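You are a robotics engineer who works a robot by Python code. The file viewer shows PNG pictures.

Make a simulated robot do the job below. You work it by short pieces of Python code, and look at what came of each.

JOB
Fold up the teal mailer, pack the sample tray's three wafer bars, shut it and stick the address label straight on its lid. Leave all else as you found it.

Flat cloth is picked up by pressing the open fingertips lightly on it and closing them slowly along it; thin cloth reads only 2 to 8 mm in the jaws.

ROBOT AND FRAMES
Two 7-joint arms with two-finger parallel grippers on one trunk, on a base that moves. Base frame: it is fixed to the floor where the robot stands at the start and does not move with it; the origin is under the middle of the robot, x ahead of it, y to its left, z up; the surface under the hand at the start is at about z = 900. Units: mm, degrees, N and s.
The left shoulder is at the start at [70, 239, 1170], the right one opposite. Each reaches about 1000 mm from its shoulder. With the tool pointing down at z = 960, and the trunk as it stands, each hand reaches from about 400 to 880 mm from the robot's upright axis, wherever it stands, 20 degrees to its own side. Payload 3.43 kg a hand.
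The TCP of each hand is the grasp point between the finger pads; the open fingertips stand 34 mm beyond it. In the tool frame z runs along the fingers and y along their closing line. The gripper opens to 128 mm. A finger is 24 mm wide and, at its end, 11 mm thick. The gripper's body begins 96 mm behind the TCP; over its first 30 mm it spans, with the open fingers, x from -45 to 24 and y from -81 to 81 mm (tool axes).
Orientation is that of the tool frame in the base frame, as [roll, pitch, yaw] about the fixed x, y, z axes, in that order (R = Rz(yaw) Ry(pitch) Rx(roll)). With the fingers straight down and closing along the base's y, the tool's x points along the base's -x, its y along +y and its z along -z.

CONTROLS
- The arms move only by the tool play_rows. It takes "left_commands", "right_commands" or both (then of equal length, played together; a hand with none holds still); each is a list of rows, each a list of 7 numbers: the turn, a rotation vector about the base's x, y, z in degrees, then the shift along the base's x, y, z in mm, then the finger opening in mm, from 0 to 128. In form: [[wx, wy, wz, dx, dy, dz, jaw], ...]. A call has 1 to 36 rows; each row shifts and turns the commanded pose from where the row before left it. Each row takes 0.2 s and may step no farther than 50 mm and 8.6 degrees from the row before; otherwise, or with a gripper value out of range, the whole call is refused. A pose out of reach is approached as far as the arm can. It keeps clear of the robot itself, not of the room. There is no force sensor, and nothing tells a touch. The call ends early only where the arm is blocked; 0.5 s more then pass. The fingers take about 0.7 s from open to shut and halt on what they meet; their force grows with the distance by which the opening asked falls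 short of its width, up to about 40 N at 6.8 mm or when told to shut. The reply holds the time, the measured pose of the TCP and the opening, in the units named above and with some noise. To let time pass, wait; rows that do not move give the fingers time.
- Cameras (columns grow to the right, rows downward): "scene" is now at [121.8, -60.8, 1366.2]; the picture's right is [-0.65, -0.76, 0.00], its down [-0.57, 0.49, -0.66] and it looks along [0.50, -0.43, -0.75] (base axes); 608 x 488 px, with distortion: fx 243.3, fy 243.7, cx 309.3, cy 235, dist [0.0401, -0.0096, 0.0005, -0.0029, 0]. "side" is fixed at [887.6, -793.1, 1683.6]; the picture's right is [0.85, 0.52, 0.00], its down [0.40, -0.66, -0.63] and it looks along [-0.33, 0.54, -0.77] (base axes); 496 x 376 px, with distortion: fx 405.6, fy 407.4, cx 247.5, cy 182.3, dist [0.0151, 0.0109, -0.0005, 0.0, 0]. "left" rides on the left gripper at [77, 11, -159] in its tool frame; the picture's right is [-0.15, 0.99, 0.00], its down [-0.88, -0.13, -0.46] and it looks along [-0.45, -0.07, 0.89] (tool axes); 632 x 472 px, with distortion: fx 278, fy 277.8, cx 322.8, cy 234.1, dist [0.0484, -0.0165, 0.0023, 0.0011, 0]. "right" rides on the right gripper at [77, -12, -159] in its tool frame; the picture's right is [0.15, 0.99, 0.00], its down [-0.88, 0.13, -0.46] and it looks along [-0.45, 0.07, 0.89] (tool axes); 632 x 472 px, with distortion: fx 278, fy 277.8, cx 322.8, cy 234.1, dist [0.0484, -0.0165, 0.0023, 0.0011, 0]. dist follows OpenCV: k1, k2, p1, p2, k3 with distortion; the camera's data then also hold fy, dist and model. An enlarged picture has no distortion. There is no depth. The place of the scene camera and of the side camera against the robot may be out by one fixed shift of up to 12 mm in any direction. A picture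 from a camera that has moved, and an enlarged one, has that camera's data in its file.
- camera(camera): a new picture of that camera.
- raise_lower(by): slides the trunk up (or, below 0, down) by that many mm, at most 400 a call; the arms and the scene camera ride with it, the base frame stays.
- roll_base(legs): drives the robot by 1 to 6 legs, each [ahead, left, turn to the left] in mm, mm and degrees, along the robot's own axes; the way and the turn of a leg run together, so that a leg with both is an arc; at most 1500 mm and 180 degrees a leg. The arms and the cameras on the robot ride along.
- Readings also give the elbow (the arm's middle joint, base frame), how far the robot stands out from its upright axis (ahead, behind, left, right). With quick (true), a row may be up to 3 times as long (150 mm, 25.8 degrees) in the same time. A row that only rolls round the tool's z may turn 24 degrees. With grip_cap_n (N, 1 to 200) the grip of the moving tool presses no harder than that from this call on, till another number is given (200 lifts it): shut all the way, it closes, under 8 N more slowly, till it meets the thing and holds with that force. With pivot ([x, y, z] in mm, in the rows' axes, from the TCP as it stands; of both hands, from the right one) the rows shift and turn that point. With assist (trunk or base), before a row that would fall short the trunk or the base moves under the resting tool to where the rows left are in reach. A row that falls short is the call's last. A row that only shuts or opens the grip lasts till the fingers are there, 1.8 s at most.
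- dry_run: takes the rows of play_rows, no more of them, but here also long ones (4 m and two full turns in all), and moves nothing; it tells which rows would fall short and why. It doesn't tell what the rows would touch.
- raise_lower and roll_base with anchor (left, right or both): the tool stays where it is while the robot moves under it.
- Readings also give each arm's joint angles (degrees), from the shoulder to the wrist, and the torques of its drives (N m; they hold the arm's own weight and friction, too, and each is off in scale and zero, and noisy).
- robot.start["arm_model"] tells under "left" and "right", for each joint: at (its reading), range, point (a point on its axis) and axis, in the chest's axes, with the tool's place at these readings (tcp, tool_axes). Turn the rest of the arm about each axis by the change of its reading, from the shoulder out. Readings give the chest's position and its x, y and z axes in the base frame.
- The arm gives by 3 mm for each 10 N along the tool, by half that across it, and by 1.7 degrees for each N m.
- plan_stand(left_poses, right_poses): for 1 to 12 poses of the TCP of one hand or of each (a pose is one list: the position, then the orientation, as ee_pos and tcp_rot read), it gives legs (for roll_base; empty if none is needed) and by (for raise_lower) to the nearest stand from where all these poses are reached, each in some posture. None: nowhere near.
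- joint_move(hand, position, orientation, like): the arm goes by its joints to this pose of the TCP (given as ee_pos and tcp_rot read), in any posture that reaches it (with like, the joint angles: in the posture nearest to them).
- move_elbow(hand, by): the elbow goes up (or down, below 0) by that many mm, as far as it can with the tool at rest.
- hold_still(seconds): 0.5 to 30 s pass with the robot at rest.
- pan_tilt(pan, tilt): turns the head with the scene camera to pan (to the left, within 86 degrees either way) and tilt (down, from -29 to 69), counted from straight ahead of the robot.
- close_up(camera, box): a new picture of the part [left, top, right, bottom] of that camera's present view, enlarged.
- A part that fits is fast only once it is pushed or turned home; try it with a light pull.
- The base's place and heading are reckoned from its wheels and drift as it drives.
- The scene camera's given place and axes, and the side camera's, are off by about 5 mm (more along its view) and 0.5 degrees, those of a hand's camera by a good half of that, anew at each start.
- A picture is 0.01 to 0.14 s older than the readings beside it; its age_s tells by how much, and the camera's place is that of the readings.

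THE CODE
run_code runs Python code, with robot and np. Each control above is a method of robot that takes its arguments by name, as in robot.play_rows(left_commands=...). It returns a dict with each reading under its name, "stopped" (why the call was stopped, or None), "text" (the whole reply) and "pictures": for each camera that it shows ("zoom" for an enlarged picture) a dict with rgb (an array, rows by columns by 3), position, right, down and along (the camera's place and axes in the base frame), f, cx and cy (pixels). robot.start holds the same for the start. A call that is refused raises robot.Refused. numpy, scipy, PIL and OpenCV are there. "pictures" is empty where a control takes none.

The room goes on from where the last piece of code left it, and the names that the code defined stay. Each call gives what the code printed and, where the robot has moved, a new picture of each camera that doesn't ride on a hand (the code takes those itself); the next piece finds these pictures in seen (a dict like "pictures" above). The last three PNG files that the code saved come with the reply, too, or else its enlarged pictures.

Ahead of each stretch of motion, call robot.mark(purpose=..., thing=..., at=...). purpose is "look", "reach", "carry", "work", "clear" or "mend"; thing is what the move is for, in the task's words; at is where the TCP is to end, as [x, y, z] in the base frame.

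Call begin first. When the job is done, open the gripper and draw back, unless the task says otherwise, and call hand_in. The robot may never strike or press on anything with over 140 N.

Request:
begin()

```text
The code runs in /workdir/runs/start0.
clock: 0.0
left_ee_pos: [522.5, -28.5, 1191.6]
left_tcp_rot: [179.8, -0.1, -180.0]
left_finger_gap: 128.0
left_joint angles: [104.5, 9.4, -67.9, 92.2, -73.5, 113.0, -91.0]
left_joint torques: [25.64, 1.94, 7.15, -2.16, 0.07, -0.07, 0.04]
left_elbow: [481.4, 281.1, 1288.5]
right_ee_pos: [451.9, -525.8, 1187.6]
right_tcp_rot: [-180.0, 0.0, -180.0]
right_finger_gap: 128.2
right_joint angles: [-4.6, 120.8, 15.7, 101.9, 122.0, -92.5, 18.2]
right_joint torques: [9.53, 20.47, 8.59, -5.13, -0.02, -0.24, 0.01]
right_elbow: [120.1, -601.1, 1397.1]
trunk travel left (down, up): [-650.0, 290.0]
robot x, y, heading: [0.7, -0.4, -0.0]
stands out: [583.0, 299.0, 350.0, 688.0]
chest position: [3.4, -3.5, 1169.3]
chest axes: [[1.0, 0.0, -0.0034], [0.0, 1.0, 0.0019], [0.0034, -0.0019, 1.0]]
head pan, tilt: [-40.9, 48.3]
at 0 s; pictures: scene, side
```

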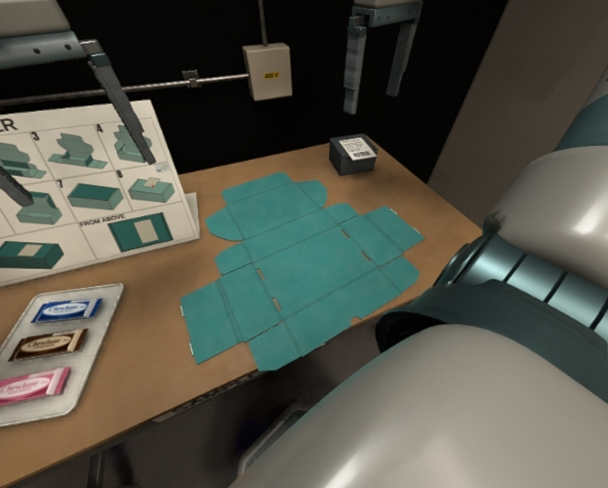

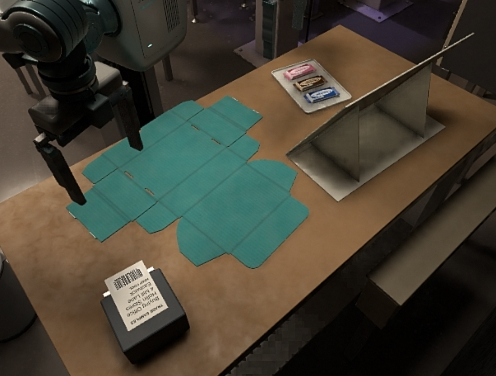

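```python
from PIL import Image
import json
print(robot.start.keys())
print(robot.start['arm_model'])
def save(p,name,scale=1):
    im=Image.fromarray(p['rgb'])
    if scale!=1: im=im.resize((int(im.width*scale),int(im.height*scale)),Image.LANCZOS)
    im.save(name)
for k,v in robot.start['pictures'].items(): print(k,{a:b for a,b in v.items() if a!='rgb'})
r=robot.close_up(camera='scene',box=[0,90,210,290]); z=r['pictures']['zoom']; print(z['rgb'].shape,{a:b for a,b in z.items() if a!='rgb'}); save(z,'a.png')
L0=robot.camera(camera='left')['pictures']['left']; save(L0,'b.png',1.5)
R0=robot.camera(camera='right')['pictures']['right']; save(R0,'c.png',1.5)
```

```text
dict_keys(['stopped', 'text', 'clock', 'left_ee_pos', 'left_tcp_rot', 'left_finger_gap', 'left_joint angles', 'left_joint torques', 'left_elbow', 'right_ee_pos', 'right_tcp_rot', 'right_finger_gap', 'right_joint angles', 'right_joint torques', 'right_elbow', 'trunk travel left (down, up)', 'robot x, y, heading', 'stands out', 'chest position', 'chest axes', 'head pan, tilt', 'pictures', 'arm_model'])
{'left': {'at': [104.55, 9.41, -67.95, 92.24, -73.52, 112.99, -90.98], 'range': [[-66.0, 170.0], [-23.0, 147.0], [-147.0, 147.0], [2.0, 144.0], [-164.0, 164.0], [-115.0, 115.0], [-172.0, 172.0]], 'point': [[66.0, 165.5, 0.3], [66.0, 241.7, 0.1], [188.6, 262.8, 32.3], [476.4, 282.1, 120.7], [509.0, 187.3, 171.8], [512.1, -23.2, 261.8], [512.5, -23.3, 206.8]], 'axis': [[0.0, -1.0, 0.0019], [-0.2545, 0.0019, 0.9671], [-0.9541, -0.1639, -0.2507], [0.2952, -0.3721, -0.88], [-0.0136, 0.9193, -0.3933], [0.9998, 0.0173, 0.0058], [-0.0059, 0.0028, 1.0]], 'slides': [False, False, False, False, False, False, False], 'tcp': [513.5, -23.8, 25.8], 'tool_axes': [[-1.0, -0.0002, -0.0059], [-0.0002, 1.0, -0.0028], [0.0059, -0.0028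, -1.0]]}, 'right': {'at': [-4.58, 120.84, 15.7, 101.86, 122.03, -92.52, 18.21], 'range': [[-66.0, 170.0], [-23.0, 147.0], [-147.0, 147.0], [2.0, 144.0], [-164.0, 164.0], [-115.0, 115.0], [-172.0, 172.0]], 'point': [[66.0, -161.0, 0.9], [66.0, -237.2, 1.0], [71.0, -347.4, 66.9], [114.7, -600.1, 225.9], [224.7, -592.9, 248.6], [441.8, -521.4, 259.8], [442.2, -521.6, 204.8]], 'axis': [[0.0, -1.0, 0.0019], [-0.9971, 0.0002, 0.0764], [0.0391, -0.8576, 0.5127], [-0.2067, 0.4951, 0.8439], [0.9487, 0.3123, 0.0492], [0.3124, -0.9499, 0.0053], [0.0065, -0.0035, -1.0]], 'slides': [False, False, False, False, False, False, False], 'tcp': [443.4, -522.2, 23.9], 'tool_axes': [[-1.0, 0.0001, -0.0065], [0.0002, 1.0, -0.0034], [0.0065, -0.0035, -1.0]]}}
scene {'position': array([ 121.8,  -60.8, 1366.2]), 'right': array([-0.6544, -0.7561,  0.0008]), 'down': array([-0.567 ,  0.4901, -0.6621]), 'along': array([ 0.5002, -0.4337, -0.7494]), 'f': 243.3, 'cx': 309.3, 'cy': 235.0, 'fy': 243.7, 'dist': array([ 0.0401, -0.0096,  0.0005, -0.0029,  0.    ]), 'model': 'radial', 'age_s': 0.034}
right {'position': array([ 374.7, -539.2, 1346.8]), 'right': array([-0.1471,  0.9891,  0.    ]), 'down': array([0.8801, 0.1308, 0.4564]), 'along': array([ 0.4515,  0.0672, -0.8897]), 'f': 278.0, 'cx': 322.8, 'cy': 234.1, 'fy': 277.8, 'dist': array([ 0.0484, -0.0165,  0.0023,  0.0011,  0.    ]), 'model': 'radial', 'age_s': 0.027}
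left {'position': array([ 444.9,  -17.3, 1350.5]), 'right': array([0.1465, 0.9893, 0.0014]), 'down': array([ 0.8808, -0.1311,  0.455 ]), 'along': array([ 0.4502, -0.0654, -0.8905]), 'f': 278.0, 'cx': 322.8, 'cy': 234.1, 'fy': 277.8, 'dist': array([ 0.0484, -0.0165,  0.0023,  0.0011,  0.    ]), 'model': 'radial', 'age_s': 0.028}
side {'position': array([ 887.6, -793.1, 1683.6]), 'right': array([0.8546, 0.5193, 0.    ]), 'down': array([ 0.4021, -0.6617, -0.6328]), 'along': array([-0.3286,  0.5408, -0.7743]), 'f': 405.6, 'cx': 247.5, 'cy': 182.3, 'fy': 407.4, 'dist': array([ 0.0151,  0.0109, -0.0005,  0.    ,  0.    ]), 'model': 'radial', 'age_s': 0.077}
(486, 608, 3) {'position': array([ 121.8,  -60.8, 1366.2]), 'right': array([-0.6544, -0.7561,  0.0008]), 'down': array([-0.567 ,  0.4901, -0.6621]), 'along': array([ 0.5002, -0.4337, -0.7494]), 'f': 602.6, 'cx': 761.5, 'cy': 351.8, 'age_s': 0.034}
at 0 s; pictures: a.png, b.png, c.png
```

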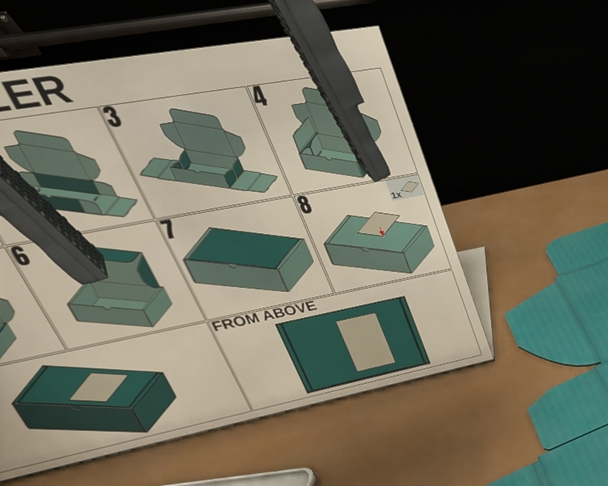

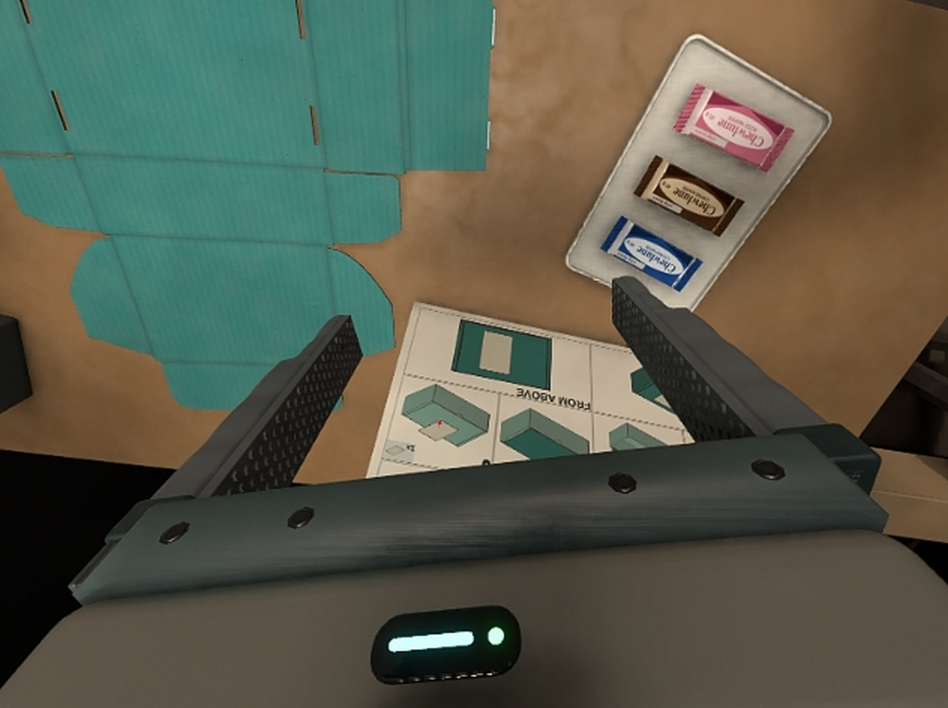

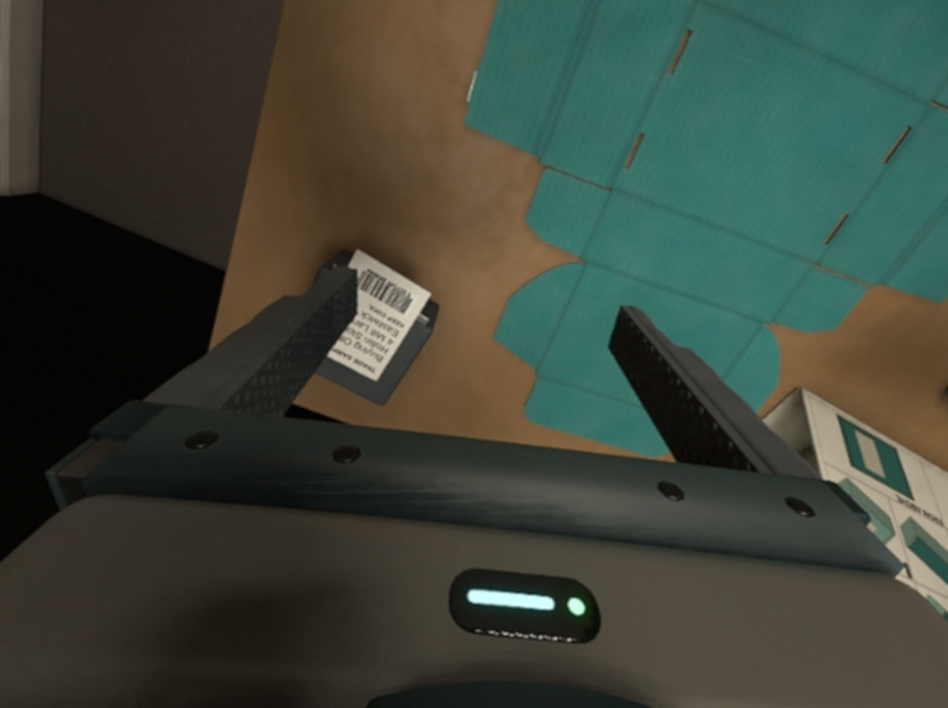

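```python
import cv2
from scipy.spatial.transform import Rotation as Rot
from PIL import ImageDraw
def K(p): return np.array([[p['f'],0,p['cx']],[0,p.get('fy',p['f']),p['cy']],[0,0,1.]])
def Rc(p):
    M=np.array([p['right'],p['down'],p['along']],float)
    u,s,vt=np.linalg.svd(M); return u@vt
def D(p): return np.array(p.get('dist',np.zeros(5)),float)
def proj(p,P):
    P=np.asarray(P,float).reshape(-1,3)
    c=(P-np.array(p['position']))@Rc(p).T
    x=c[:,0]/c[:,2]; y=c[:,1]/c[:,2]
    k1,k2,p1,p2,k3=D(p); r2=x*x+y*y
    rad=1+k1*r2+k2*r2**2+k3*r2**3
    xd=x*rad+2*p1*x*y+p2*(r2+2*x*x); yd=y*rad+p1*(r2+2*y*y)+2*p2*x*y
    k=K(p)
    out=np.stack([k[0,0]*xd+k[0,2],k[1,1]*yd+k[1,2]],1)
    out[(c[:,2]<=0)|(r2>3.5)]=-1e4
    return out
def ray(p,uv):
    uv=np.asarray(uv,float).reshape(-1,1,2)
    n=cv2.undistortPointsIter(uv,K(p),D(p),None,None,(cv2.TERM_CRITERIA_COUNT|cv2.TERM_CRITERIA_EPS,50,1e-9)).reshape(-1,2)
    d=np.c_[n,np.ones(len(n))]@Rc(p)
    return d/np.linalg.norm(d,axis=1,keepdims=True)
def onz(p,uv,z):
    d=ray(p,uv); o=np.array(p['position'])
    return o+d*((z-o[2])/d[:,2])[:,None]
def tri(obs):
    A=np.zeros((3,3));b=np.zeros(3)
    for p,uv in obs:
        d=ray(p,uv)[0];M=np.eye(3)-np.outer(d,d);A+=M;b+=M@np.array(p['position'])
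    X=np.linalg.solve(A,b)
    res=[np.linalg.norm(np.cross(X-np.array(p['position']),ray(p,uv)[0])) for p,uv in obs]
    return X,res
def ortho(p,z,x0,x1,y0,y1,s=1.5,grid=50,name=None):
    # image: up = +x, left=+y
    H=int((x1-x0)*s);W=int((y1-y0)*s)
    xs=x1-np.arange(H)/s; ys=y1-np.arange(W)/s
    X,Y=np.meshgrid(xs,ys,indexing='ij')
    uv=proj(p,np.stack([X.ravel(),Y.ravel(),np.full(X.size,z)],1)).astype(np.float32)
    im=cv2.remap(p['rgb'],uv[:,0].reshape(H,W),uv[:,1].reshape(H,W),cv2.INTER_CUBIC)
    im=Image.fromarray(im)
    if grid:
        d=ImageDraw.Draw(im,'RGBA')
        for x in np.arange(np.ceil(x0/grid)*grid,x1,grid):
            d.line([(0,(x1-x)*s),(W,(x1-x)*s)],fill=(255,255,0,60)); d.text((2,(x1-x)*s-11),str(int(x)),fill=(255,255,0,255))
        for y in np.arange(np.ceil(y0/grid)*grid,y1,grid):
            d.line([((y1-y)*s,0),((y1-y)*s,H)],fill=(255,255,0,60)); d.text(((y1-y)*s+2,2),str(int(y)),fill=(255,255,0,255))
    if name: im.save(name)
    return im
S0=robot.start['pictures']['scene'];D0=robot.start['pictures']['side']
ortho(L0,900,250,850,-620,150,1.4,name='a.png')
ortho(R0,900,250,850,-620,150,1.4,name='b.png')
ortho(D0,900,250,850,-620,150,1.4,name='c.png')
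```

```text
at 0 s; pictures: a.png, b.png, c.png
```

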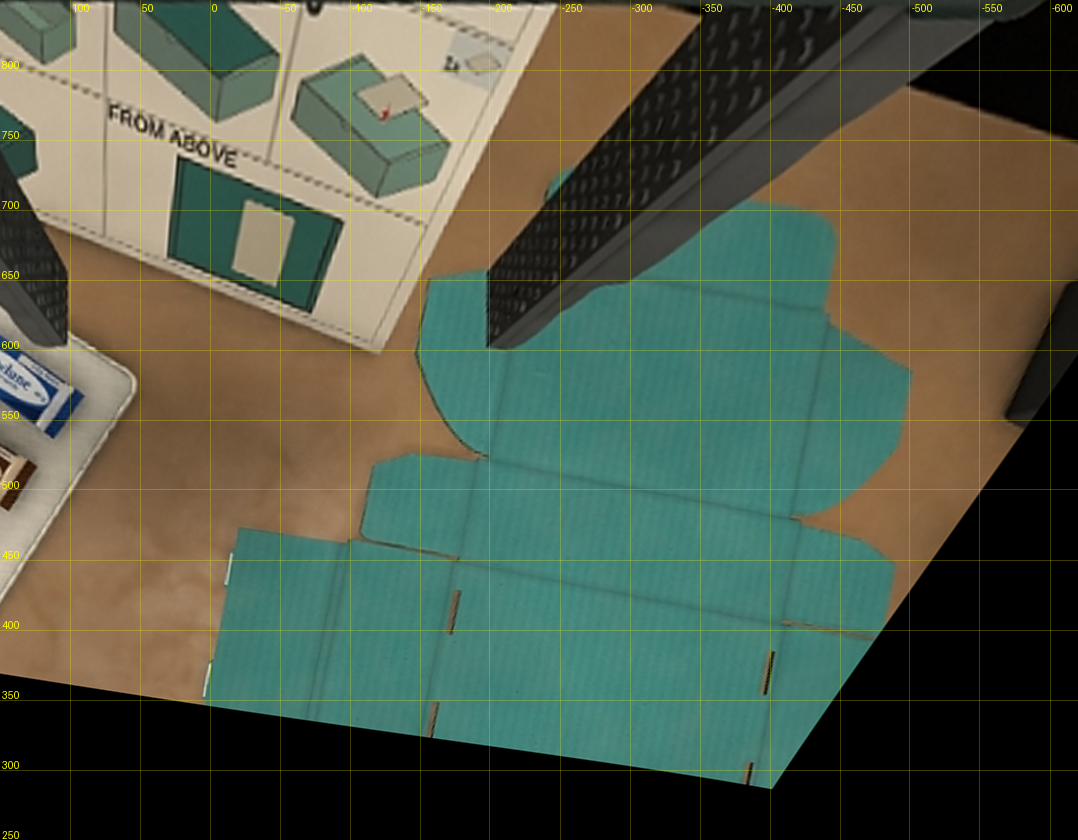

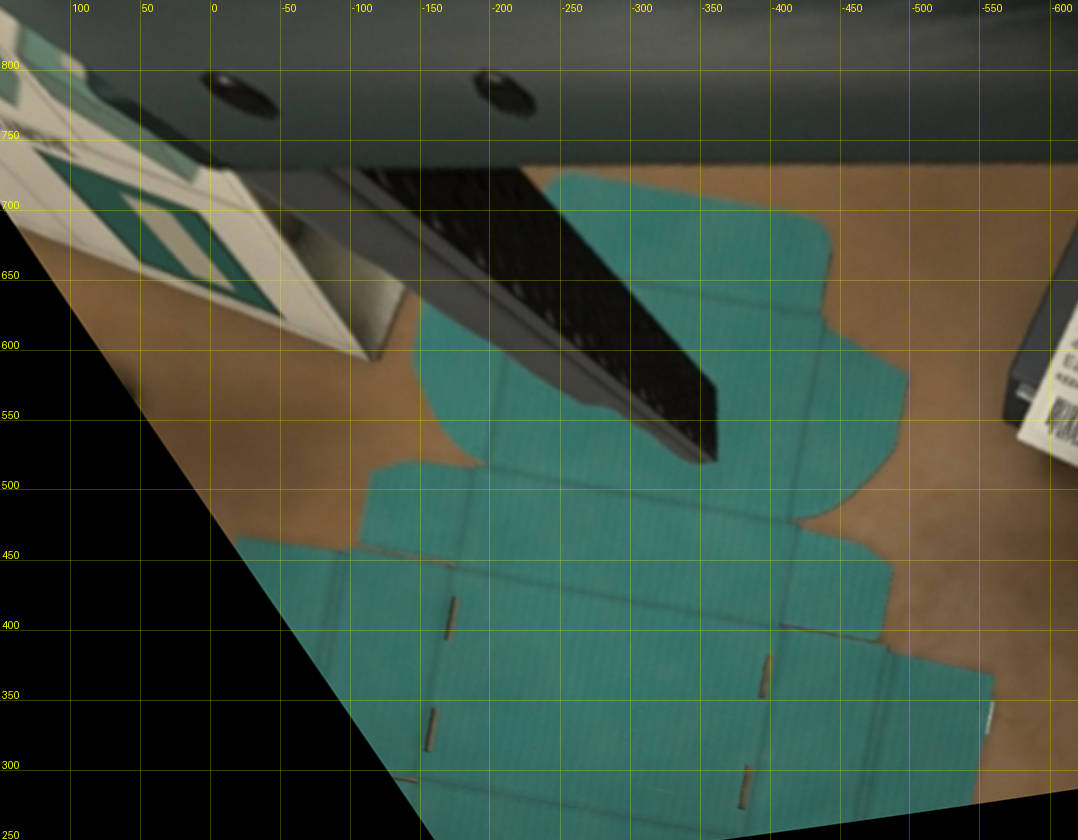

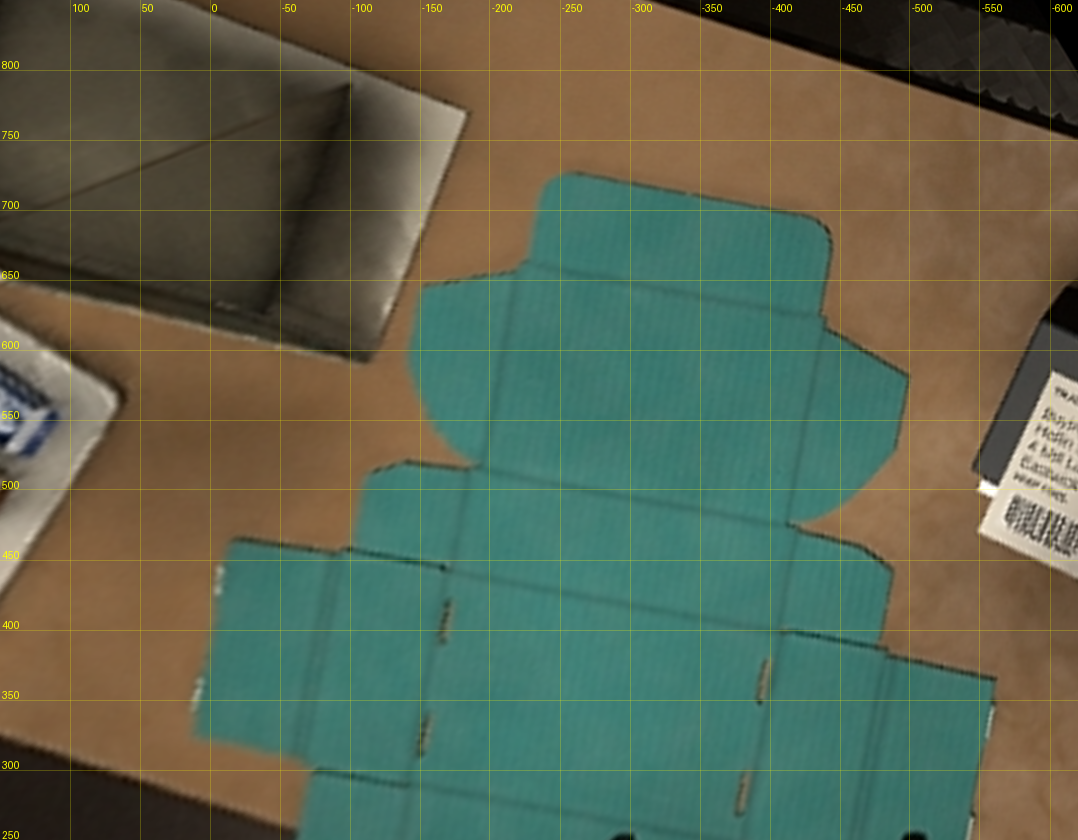

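```python
def zoom(cam,box,name=None,scale=1):
    z=robot.close_up(camera=cam,box=[int(b) for b in box])['pictures']['zoom']
    if name: save(z,name,scale)
    return z
ortho(S0,900,130,800,-720,250,1.15,name='a.png')
ortho(D0,900,130,800,-720,250,1.15,name='b.png')
z=zoom('scene',[170,160,440,380],'c.png',1.7)
```

```text
at 0 s; pictures: a.png, b.png, c.png
```

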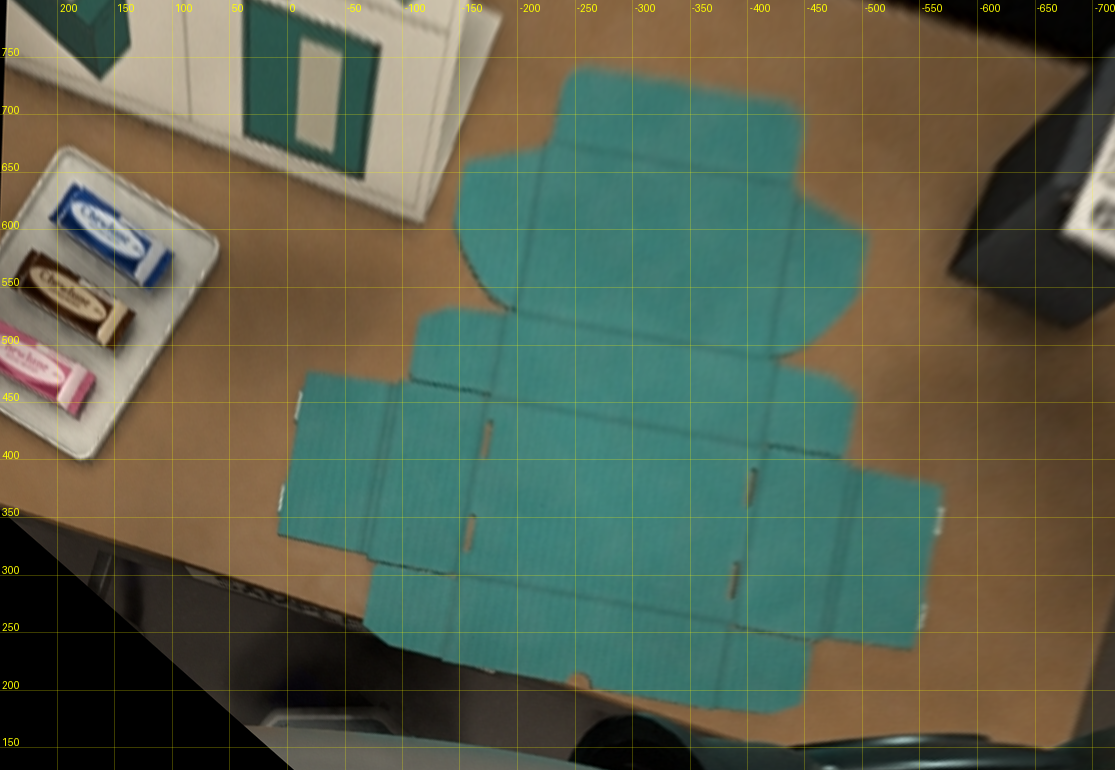

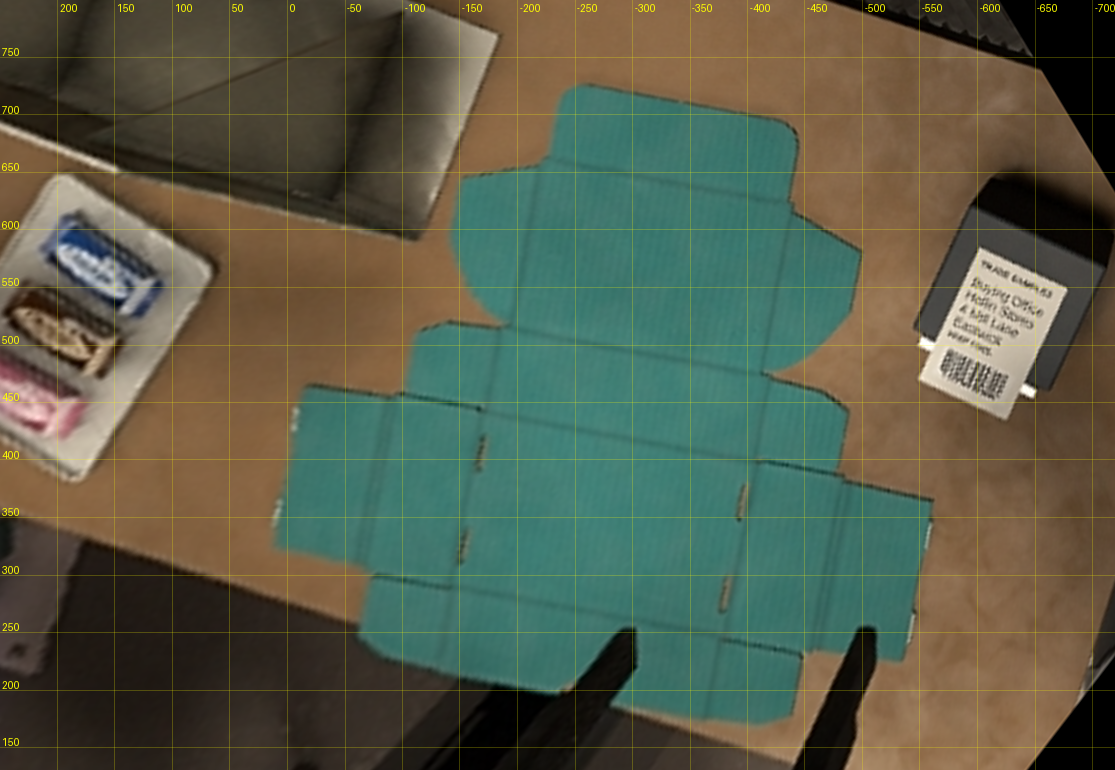

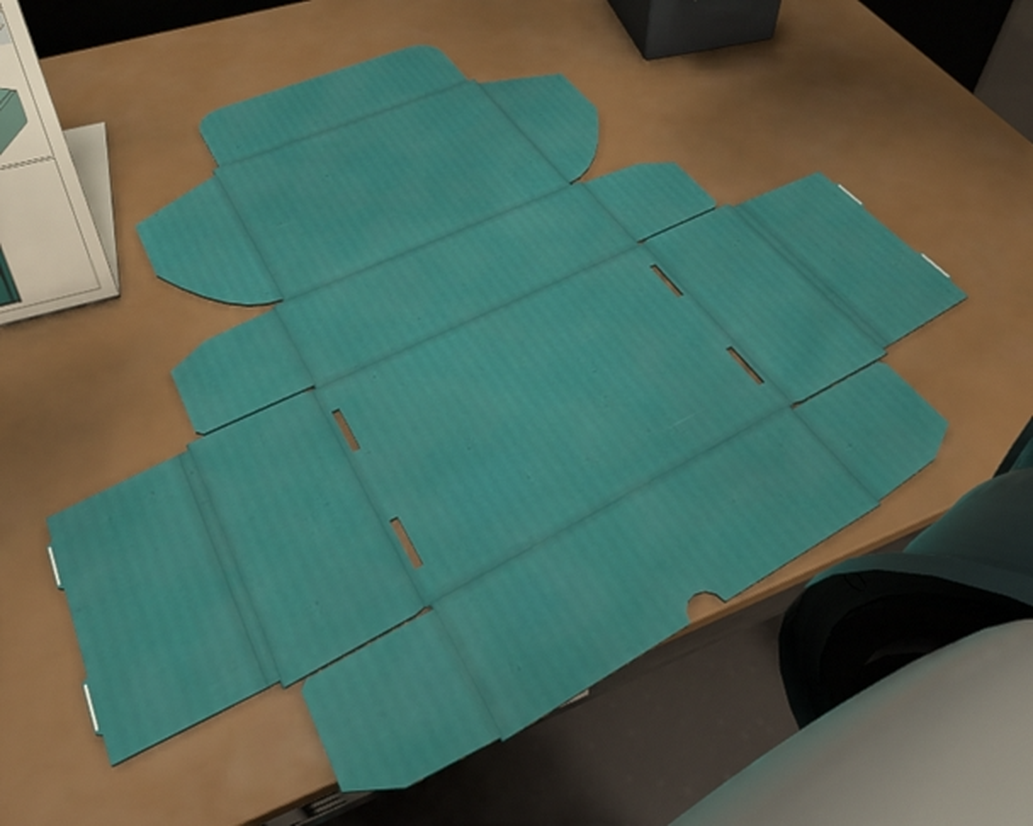

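```python
robot.mark(purpose='look',thing='folding instructions and sample tray',at=[522.5,-28.5,1191.6])
r=robot.pan_tilt(pan=5,tilt=40)
print(r['text'])
S1=robot.camera(camera='scene')['pictures']['scene']
```

```text
clock: 1.5
left_ee_pos: [522.3, -28.5, 1191.7]
left_tcp_rot: [179.8, -0.1, -180.0]
left_finger_gap: 128.0
left_joint angles: [104.6, 9.4, -68.0, 92.2, -73.5, 113.1, -91.0]
left_joint torques: [25.62, 2.17, 7.04, -2.17, 0.08, -0.06, 0.07]
left_elbow: [480.4, 279.2, 1289.9]
right_ee_pos: [451.8, -525.7, 1187.3]
right_tcp_rot: [179.9, -0.1, -180.0]
right_finger_gap: 128.2
right_joint angles: [-4.6, 120.8, 15.7, 101.9, 122.1, -92.5, 18.2]
right_joint torques: [9.35, 20.17, 8.66, -4.72, 0.14, -0.26, 0.09]
right_elbow: [120.1, -601.1, 1397.1]
trunk travel left (down, up): [-650.0, 290.0]
robot x, y, heading: [0.7, -0.4, -0.0]
stands out: [583.0, 299.0, 350.0, 688.0]
chest position: [3.4, -3.4, 1169.3]
chest axes: [[1.0, 0.0, -0.0034], [0.0, 1.0, 0.0019], [0.0034, -0.0019, 1.0]]
head pan, tilt: [4.9, 40.0]
at 2 s; pictures: scene, side
```

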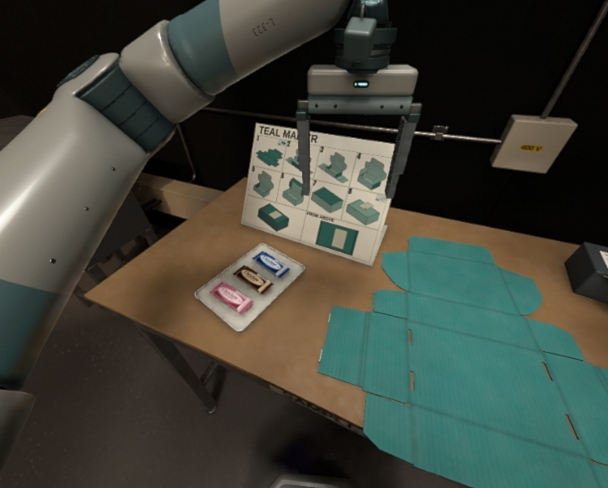

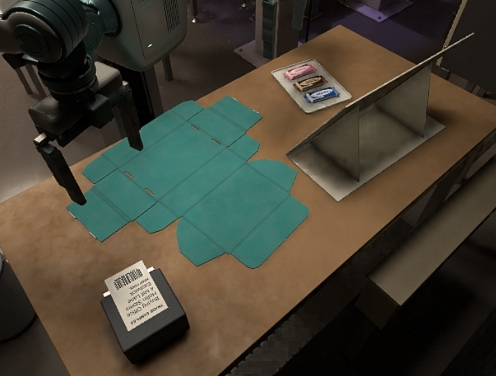

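```python
zb=zoom('scene',[235,115,405,270],'a.png',1.8)
z=zoom('scene',[245,130,335,205],'b.png',1.7)
z=zoom('scene',[305,145,395,230],'c.png',1.7)
ZT_scene=zoom('scene',[185,235,315,339])
```

```text
at 2 s; pictures: a.png, b.png, c.png
```

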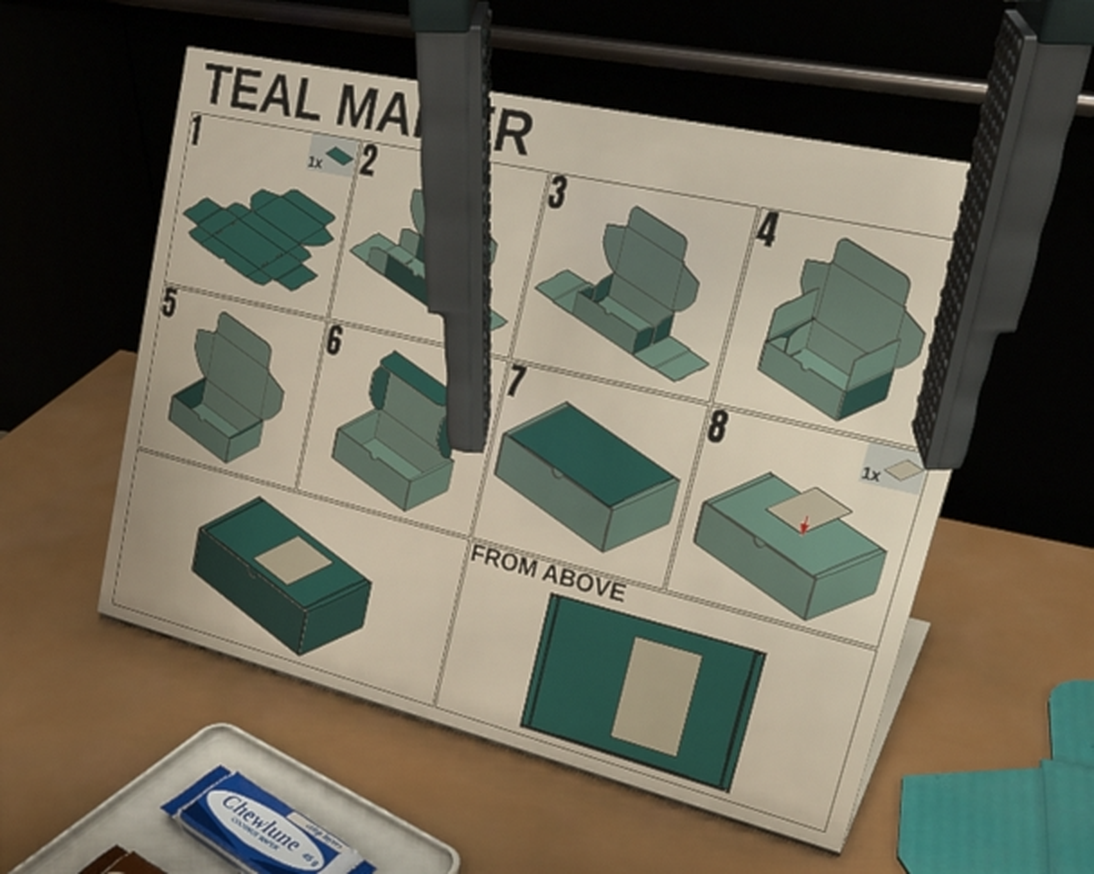

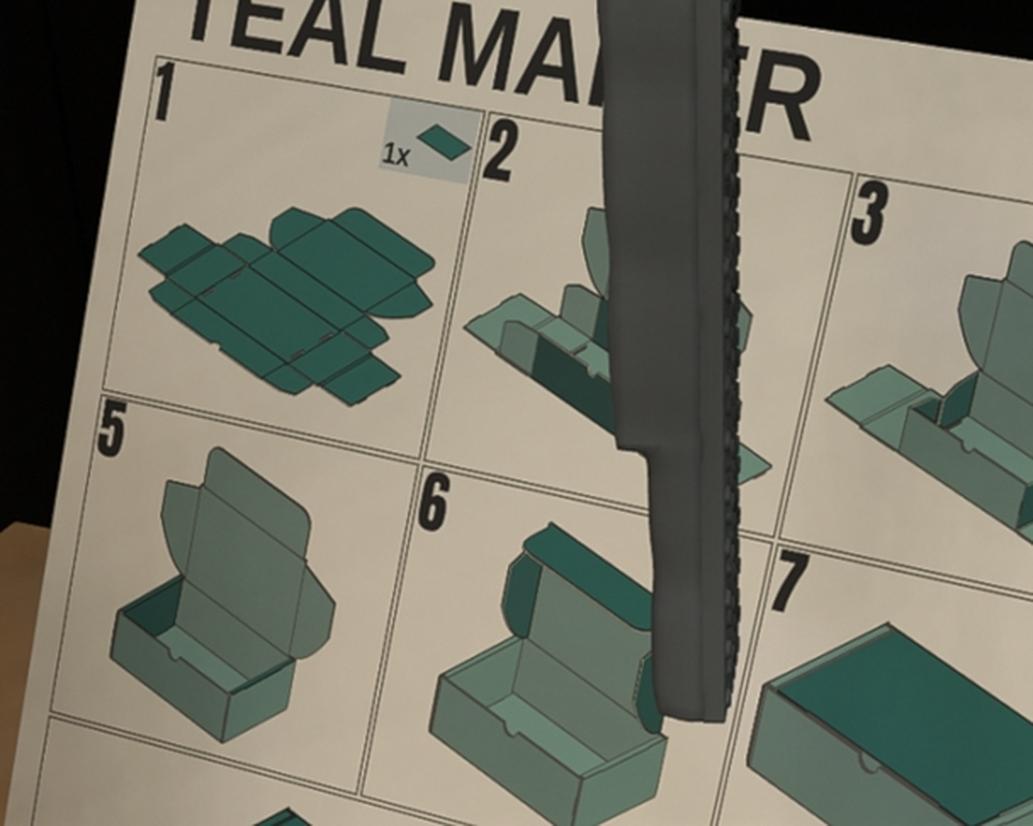

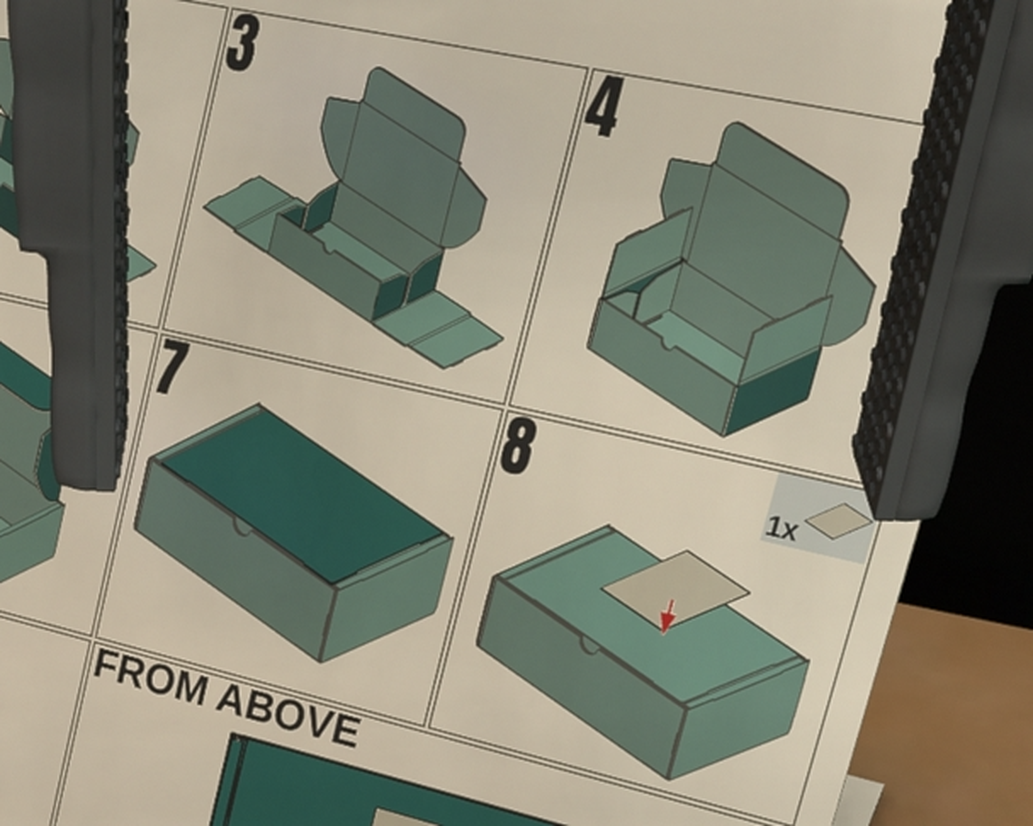

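```python
z=zoom('scene',[310,295,420,400],'a.png',1.7)
z=zoom('scene',[370,225,470,325],'b.png',1.7)
z=zoom('side',[165,150,315,275],'c.png',2.1)
```

```text
at 2 s; pictures: a.png, b.png, c.png
```

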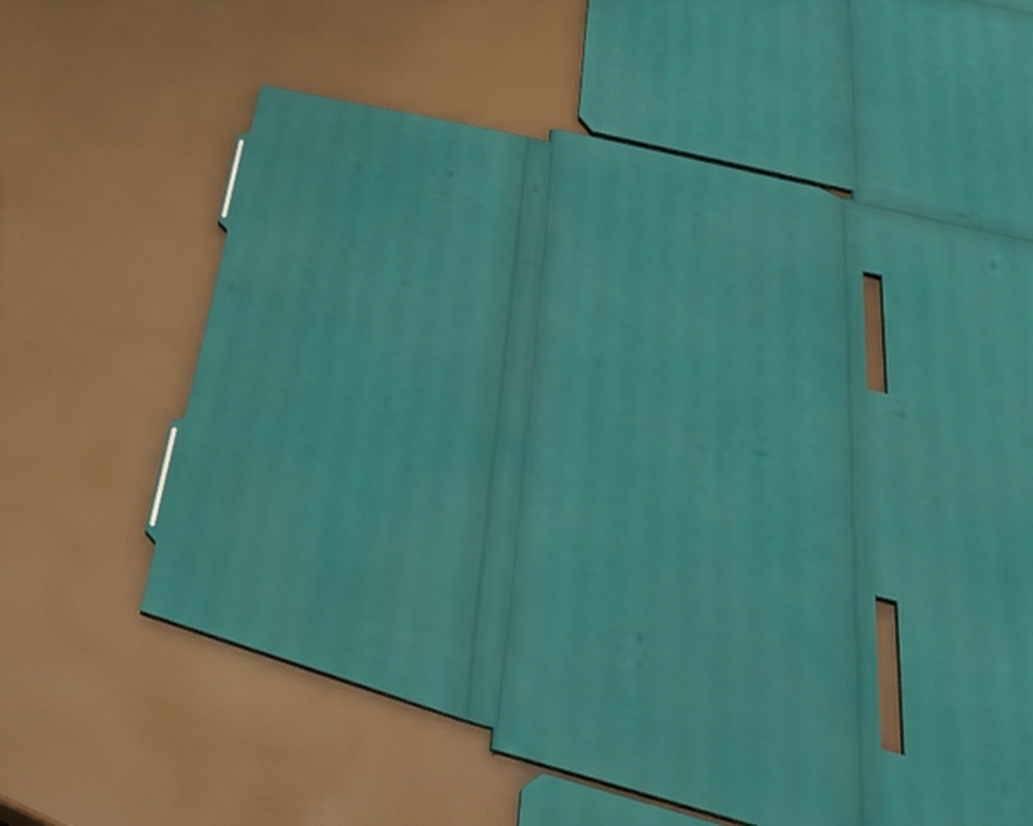

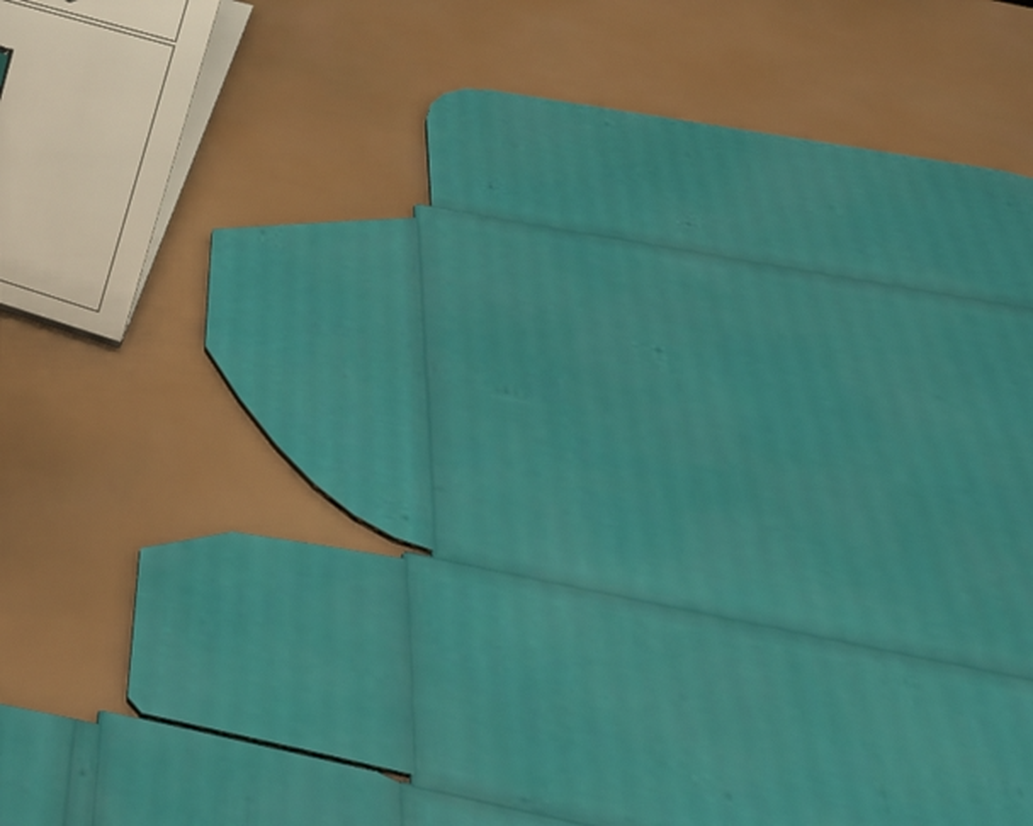

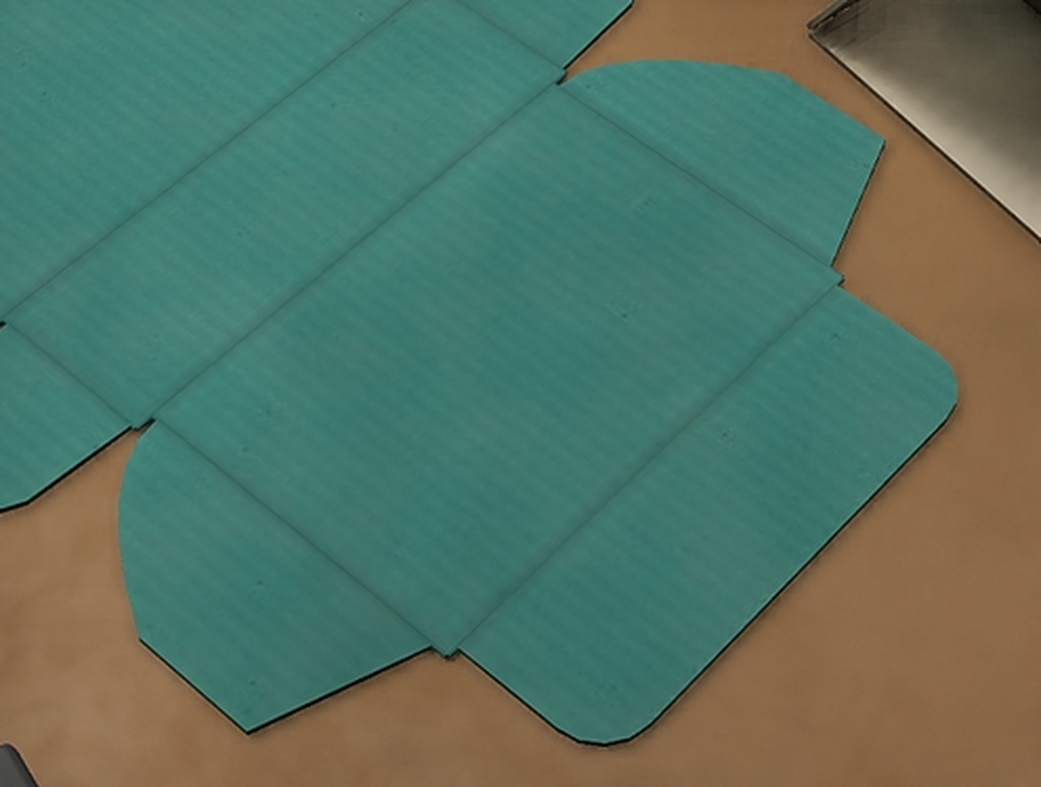

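```python
import time
def tiles(cam,P,mag=3.5):
    p=robot.camera(camera=cam)['pictures'][cam]
    H,W=p['rgb'].shape[:2]
    uv=proj(p,P); ok=(uv[:,0]>-30)&(uv[:,0]<W+30)&(uv[:,1]>-30)&(uv[:,1]<H+30); uv=uv[ok]
    w=W/mag;h=H/mag
    u0,v0=np.clip(uv.min(0),0,[W,H]);u1,v1=np.clip(uv.max(0),0,[W,H])
    nu=max(1,int(np.ceil((u1-u0-w)/(w*.85)))+1);nv=max(1,int(np.ceil((v1-v0-h)/(h*.85)))+1)
    out=[]
    for a in (np.linspace(u0,u1-w,nu) if nu>1 else [np.clip((u0+u1-w)/2,0,W-w)]):
        for b in (np.linspace(v0,v1-h,nv) if nv>1 else [np.clip((v0+v1-h)/2,0,H-h)]):
            if ((uv[:,0]>a)&(uv[:,0]<a+w)&(uv[:,1]>b)&(uv[:,1]<b+h)).any():
                out.append(zoom(cam,[a,b,a+w,b+h]))
    return p,out
def planeimg(T,O,ex,ey,x0,x1,y0,y1,s=2,grid=20,name=None,gain=1.0):
    # plane O+x*ex+y*ey ; image up=+x, left=+y
    p,zs=T
    H=int((x1-x0)*s);W=int((y1-y0)*s)
    X,Y=np.meshgrid(x1-np.arange(H)/s,y1-np.arange(W)/s,indexing='ij')
    P=np.array(O)+X.reshape(-1,1)*np.array(ex)+Y.reshape(-1,1)*np.array(ey)
    out=np.zeros((H,W,3),np.uint8)
    for q in [p]+zs:
        uv=proj(q,P).astype(np.float32);h,w=q['rgb'].shape[:2]
        m=((uv[:,0]>1)&(uv[:,0]<w-2)&(uv[:,1]>1)&(uv[:,1]<h-2)).reshape(H,W)
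        if not m.any(): continue
        im=cv2.remap(q['rgb'],uv[:,0].reshape(H,W),uv[:,1].reshape(H,W),cv2.INTER_LINEAR)
        out[m]=im[m]
    im=Image.fromarray(np.clip(out*gain,0,255).astype(np.uint8))
    if grid:
        d=ImageDraw.Draw(im,'RGBA')
        for x in np.arange(np.ceil(x0/grid)*grid,x1,grid):
            d.line([(0,(x1-x)*s),(W,(x1-x)*s)],fill=(255,255,0,40)); d.text((2,(x1-x)*s-11),str(int(x)),fill=(255,255,0,255))
        for y in np.arange(np.ceil(y0/grid)*grid,y1,grid):
            d.line([((y1-y)*s,0),((y1-y)*s,H)],fill=(255,255,0,40)); d.text(((y1-y)*s+2,2),str(int(y)),fill=(255,255,0,255))
    if name: im.save(name)
    return im
th=np.radians(-10.3); BO=np.array([347,-277,901.]); EX=np.array([np.cos(th),np.sin(th),0]);EY=np.array([-np.sin(th),np.cos(th),0]);EZ=np.array([0,0,1.])
g=np.array([BO+x*EX+y*EY for x in range(-170,400,20) for y in range(-300,301,20)])
t=time.time()
TT={c:tiles(c,g,3) for c in ['left','right','side','scene']}
print(time.time()-t,{c:len(v[1]) for c,v in TT.items()})
for c,n in zip(['left','right','side'],'abc'): planeimg(TT[c],BO,EX,EY,-170,390,-300,300,2,20,n+'.png',1.3)
```

```text
18.20338749885559 {'left': 4, 'right': 6, 'side': 9, 'scene': 4}
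at 2 s; pictures: a.png, b.png, c.png
```

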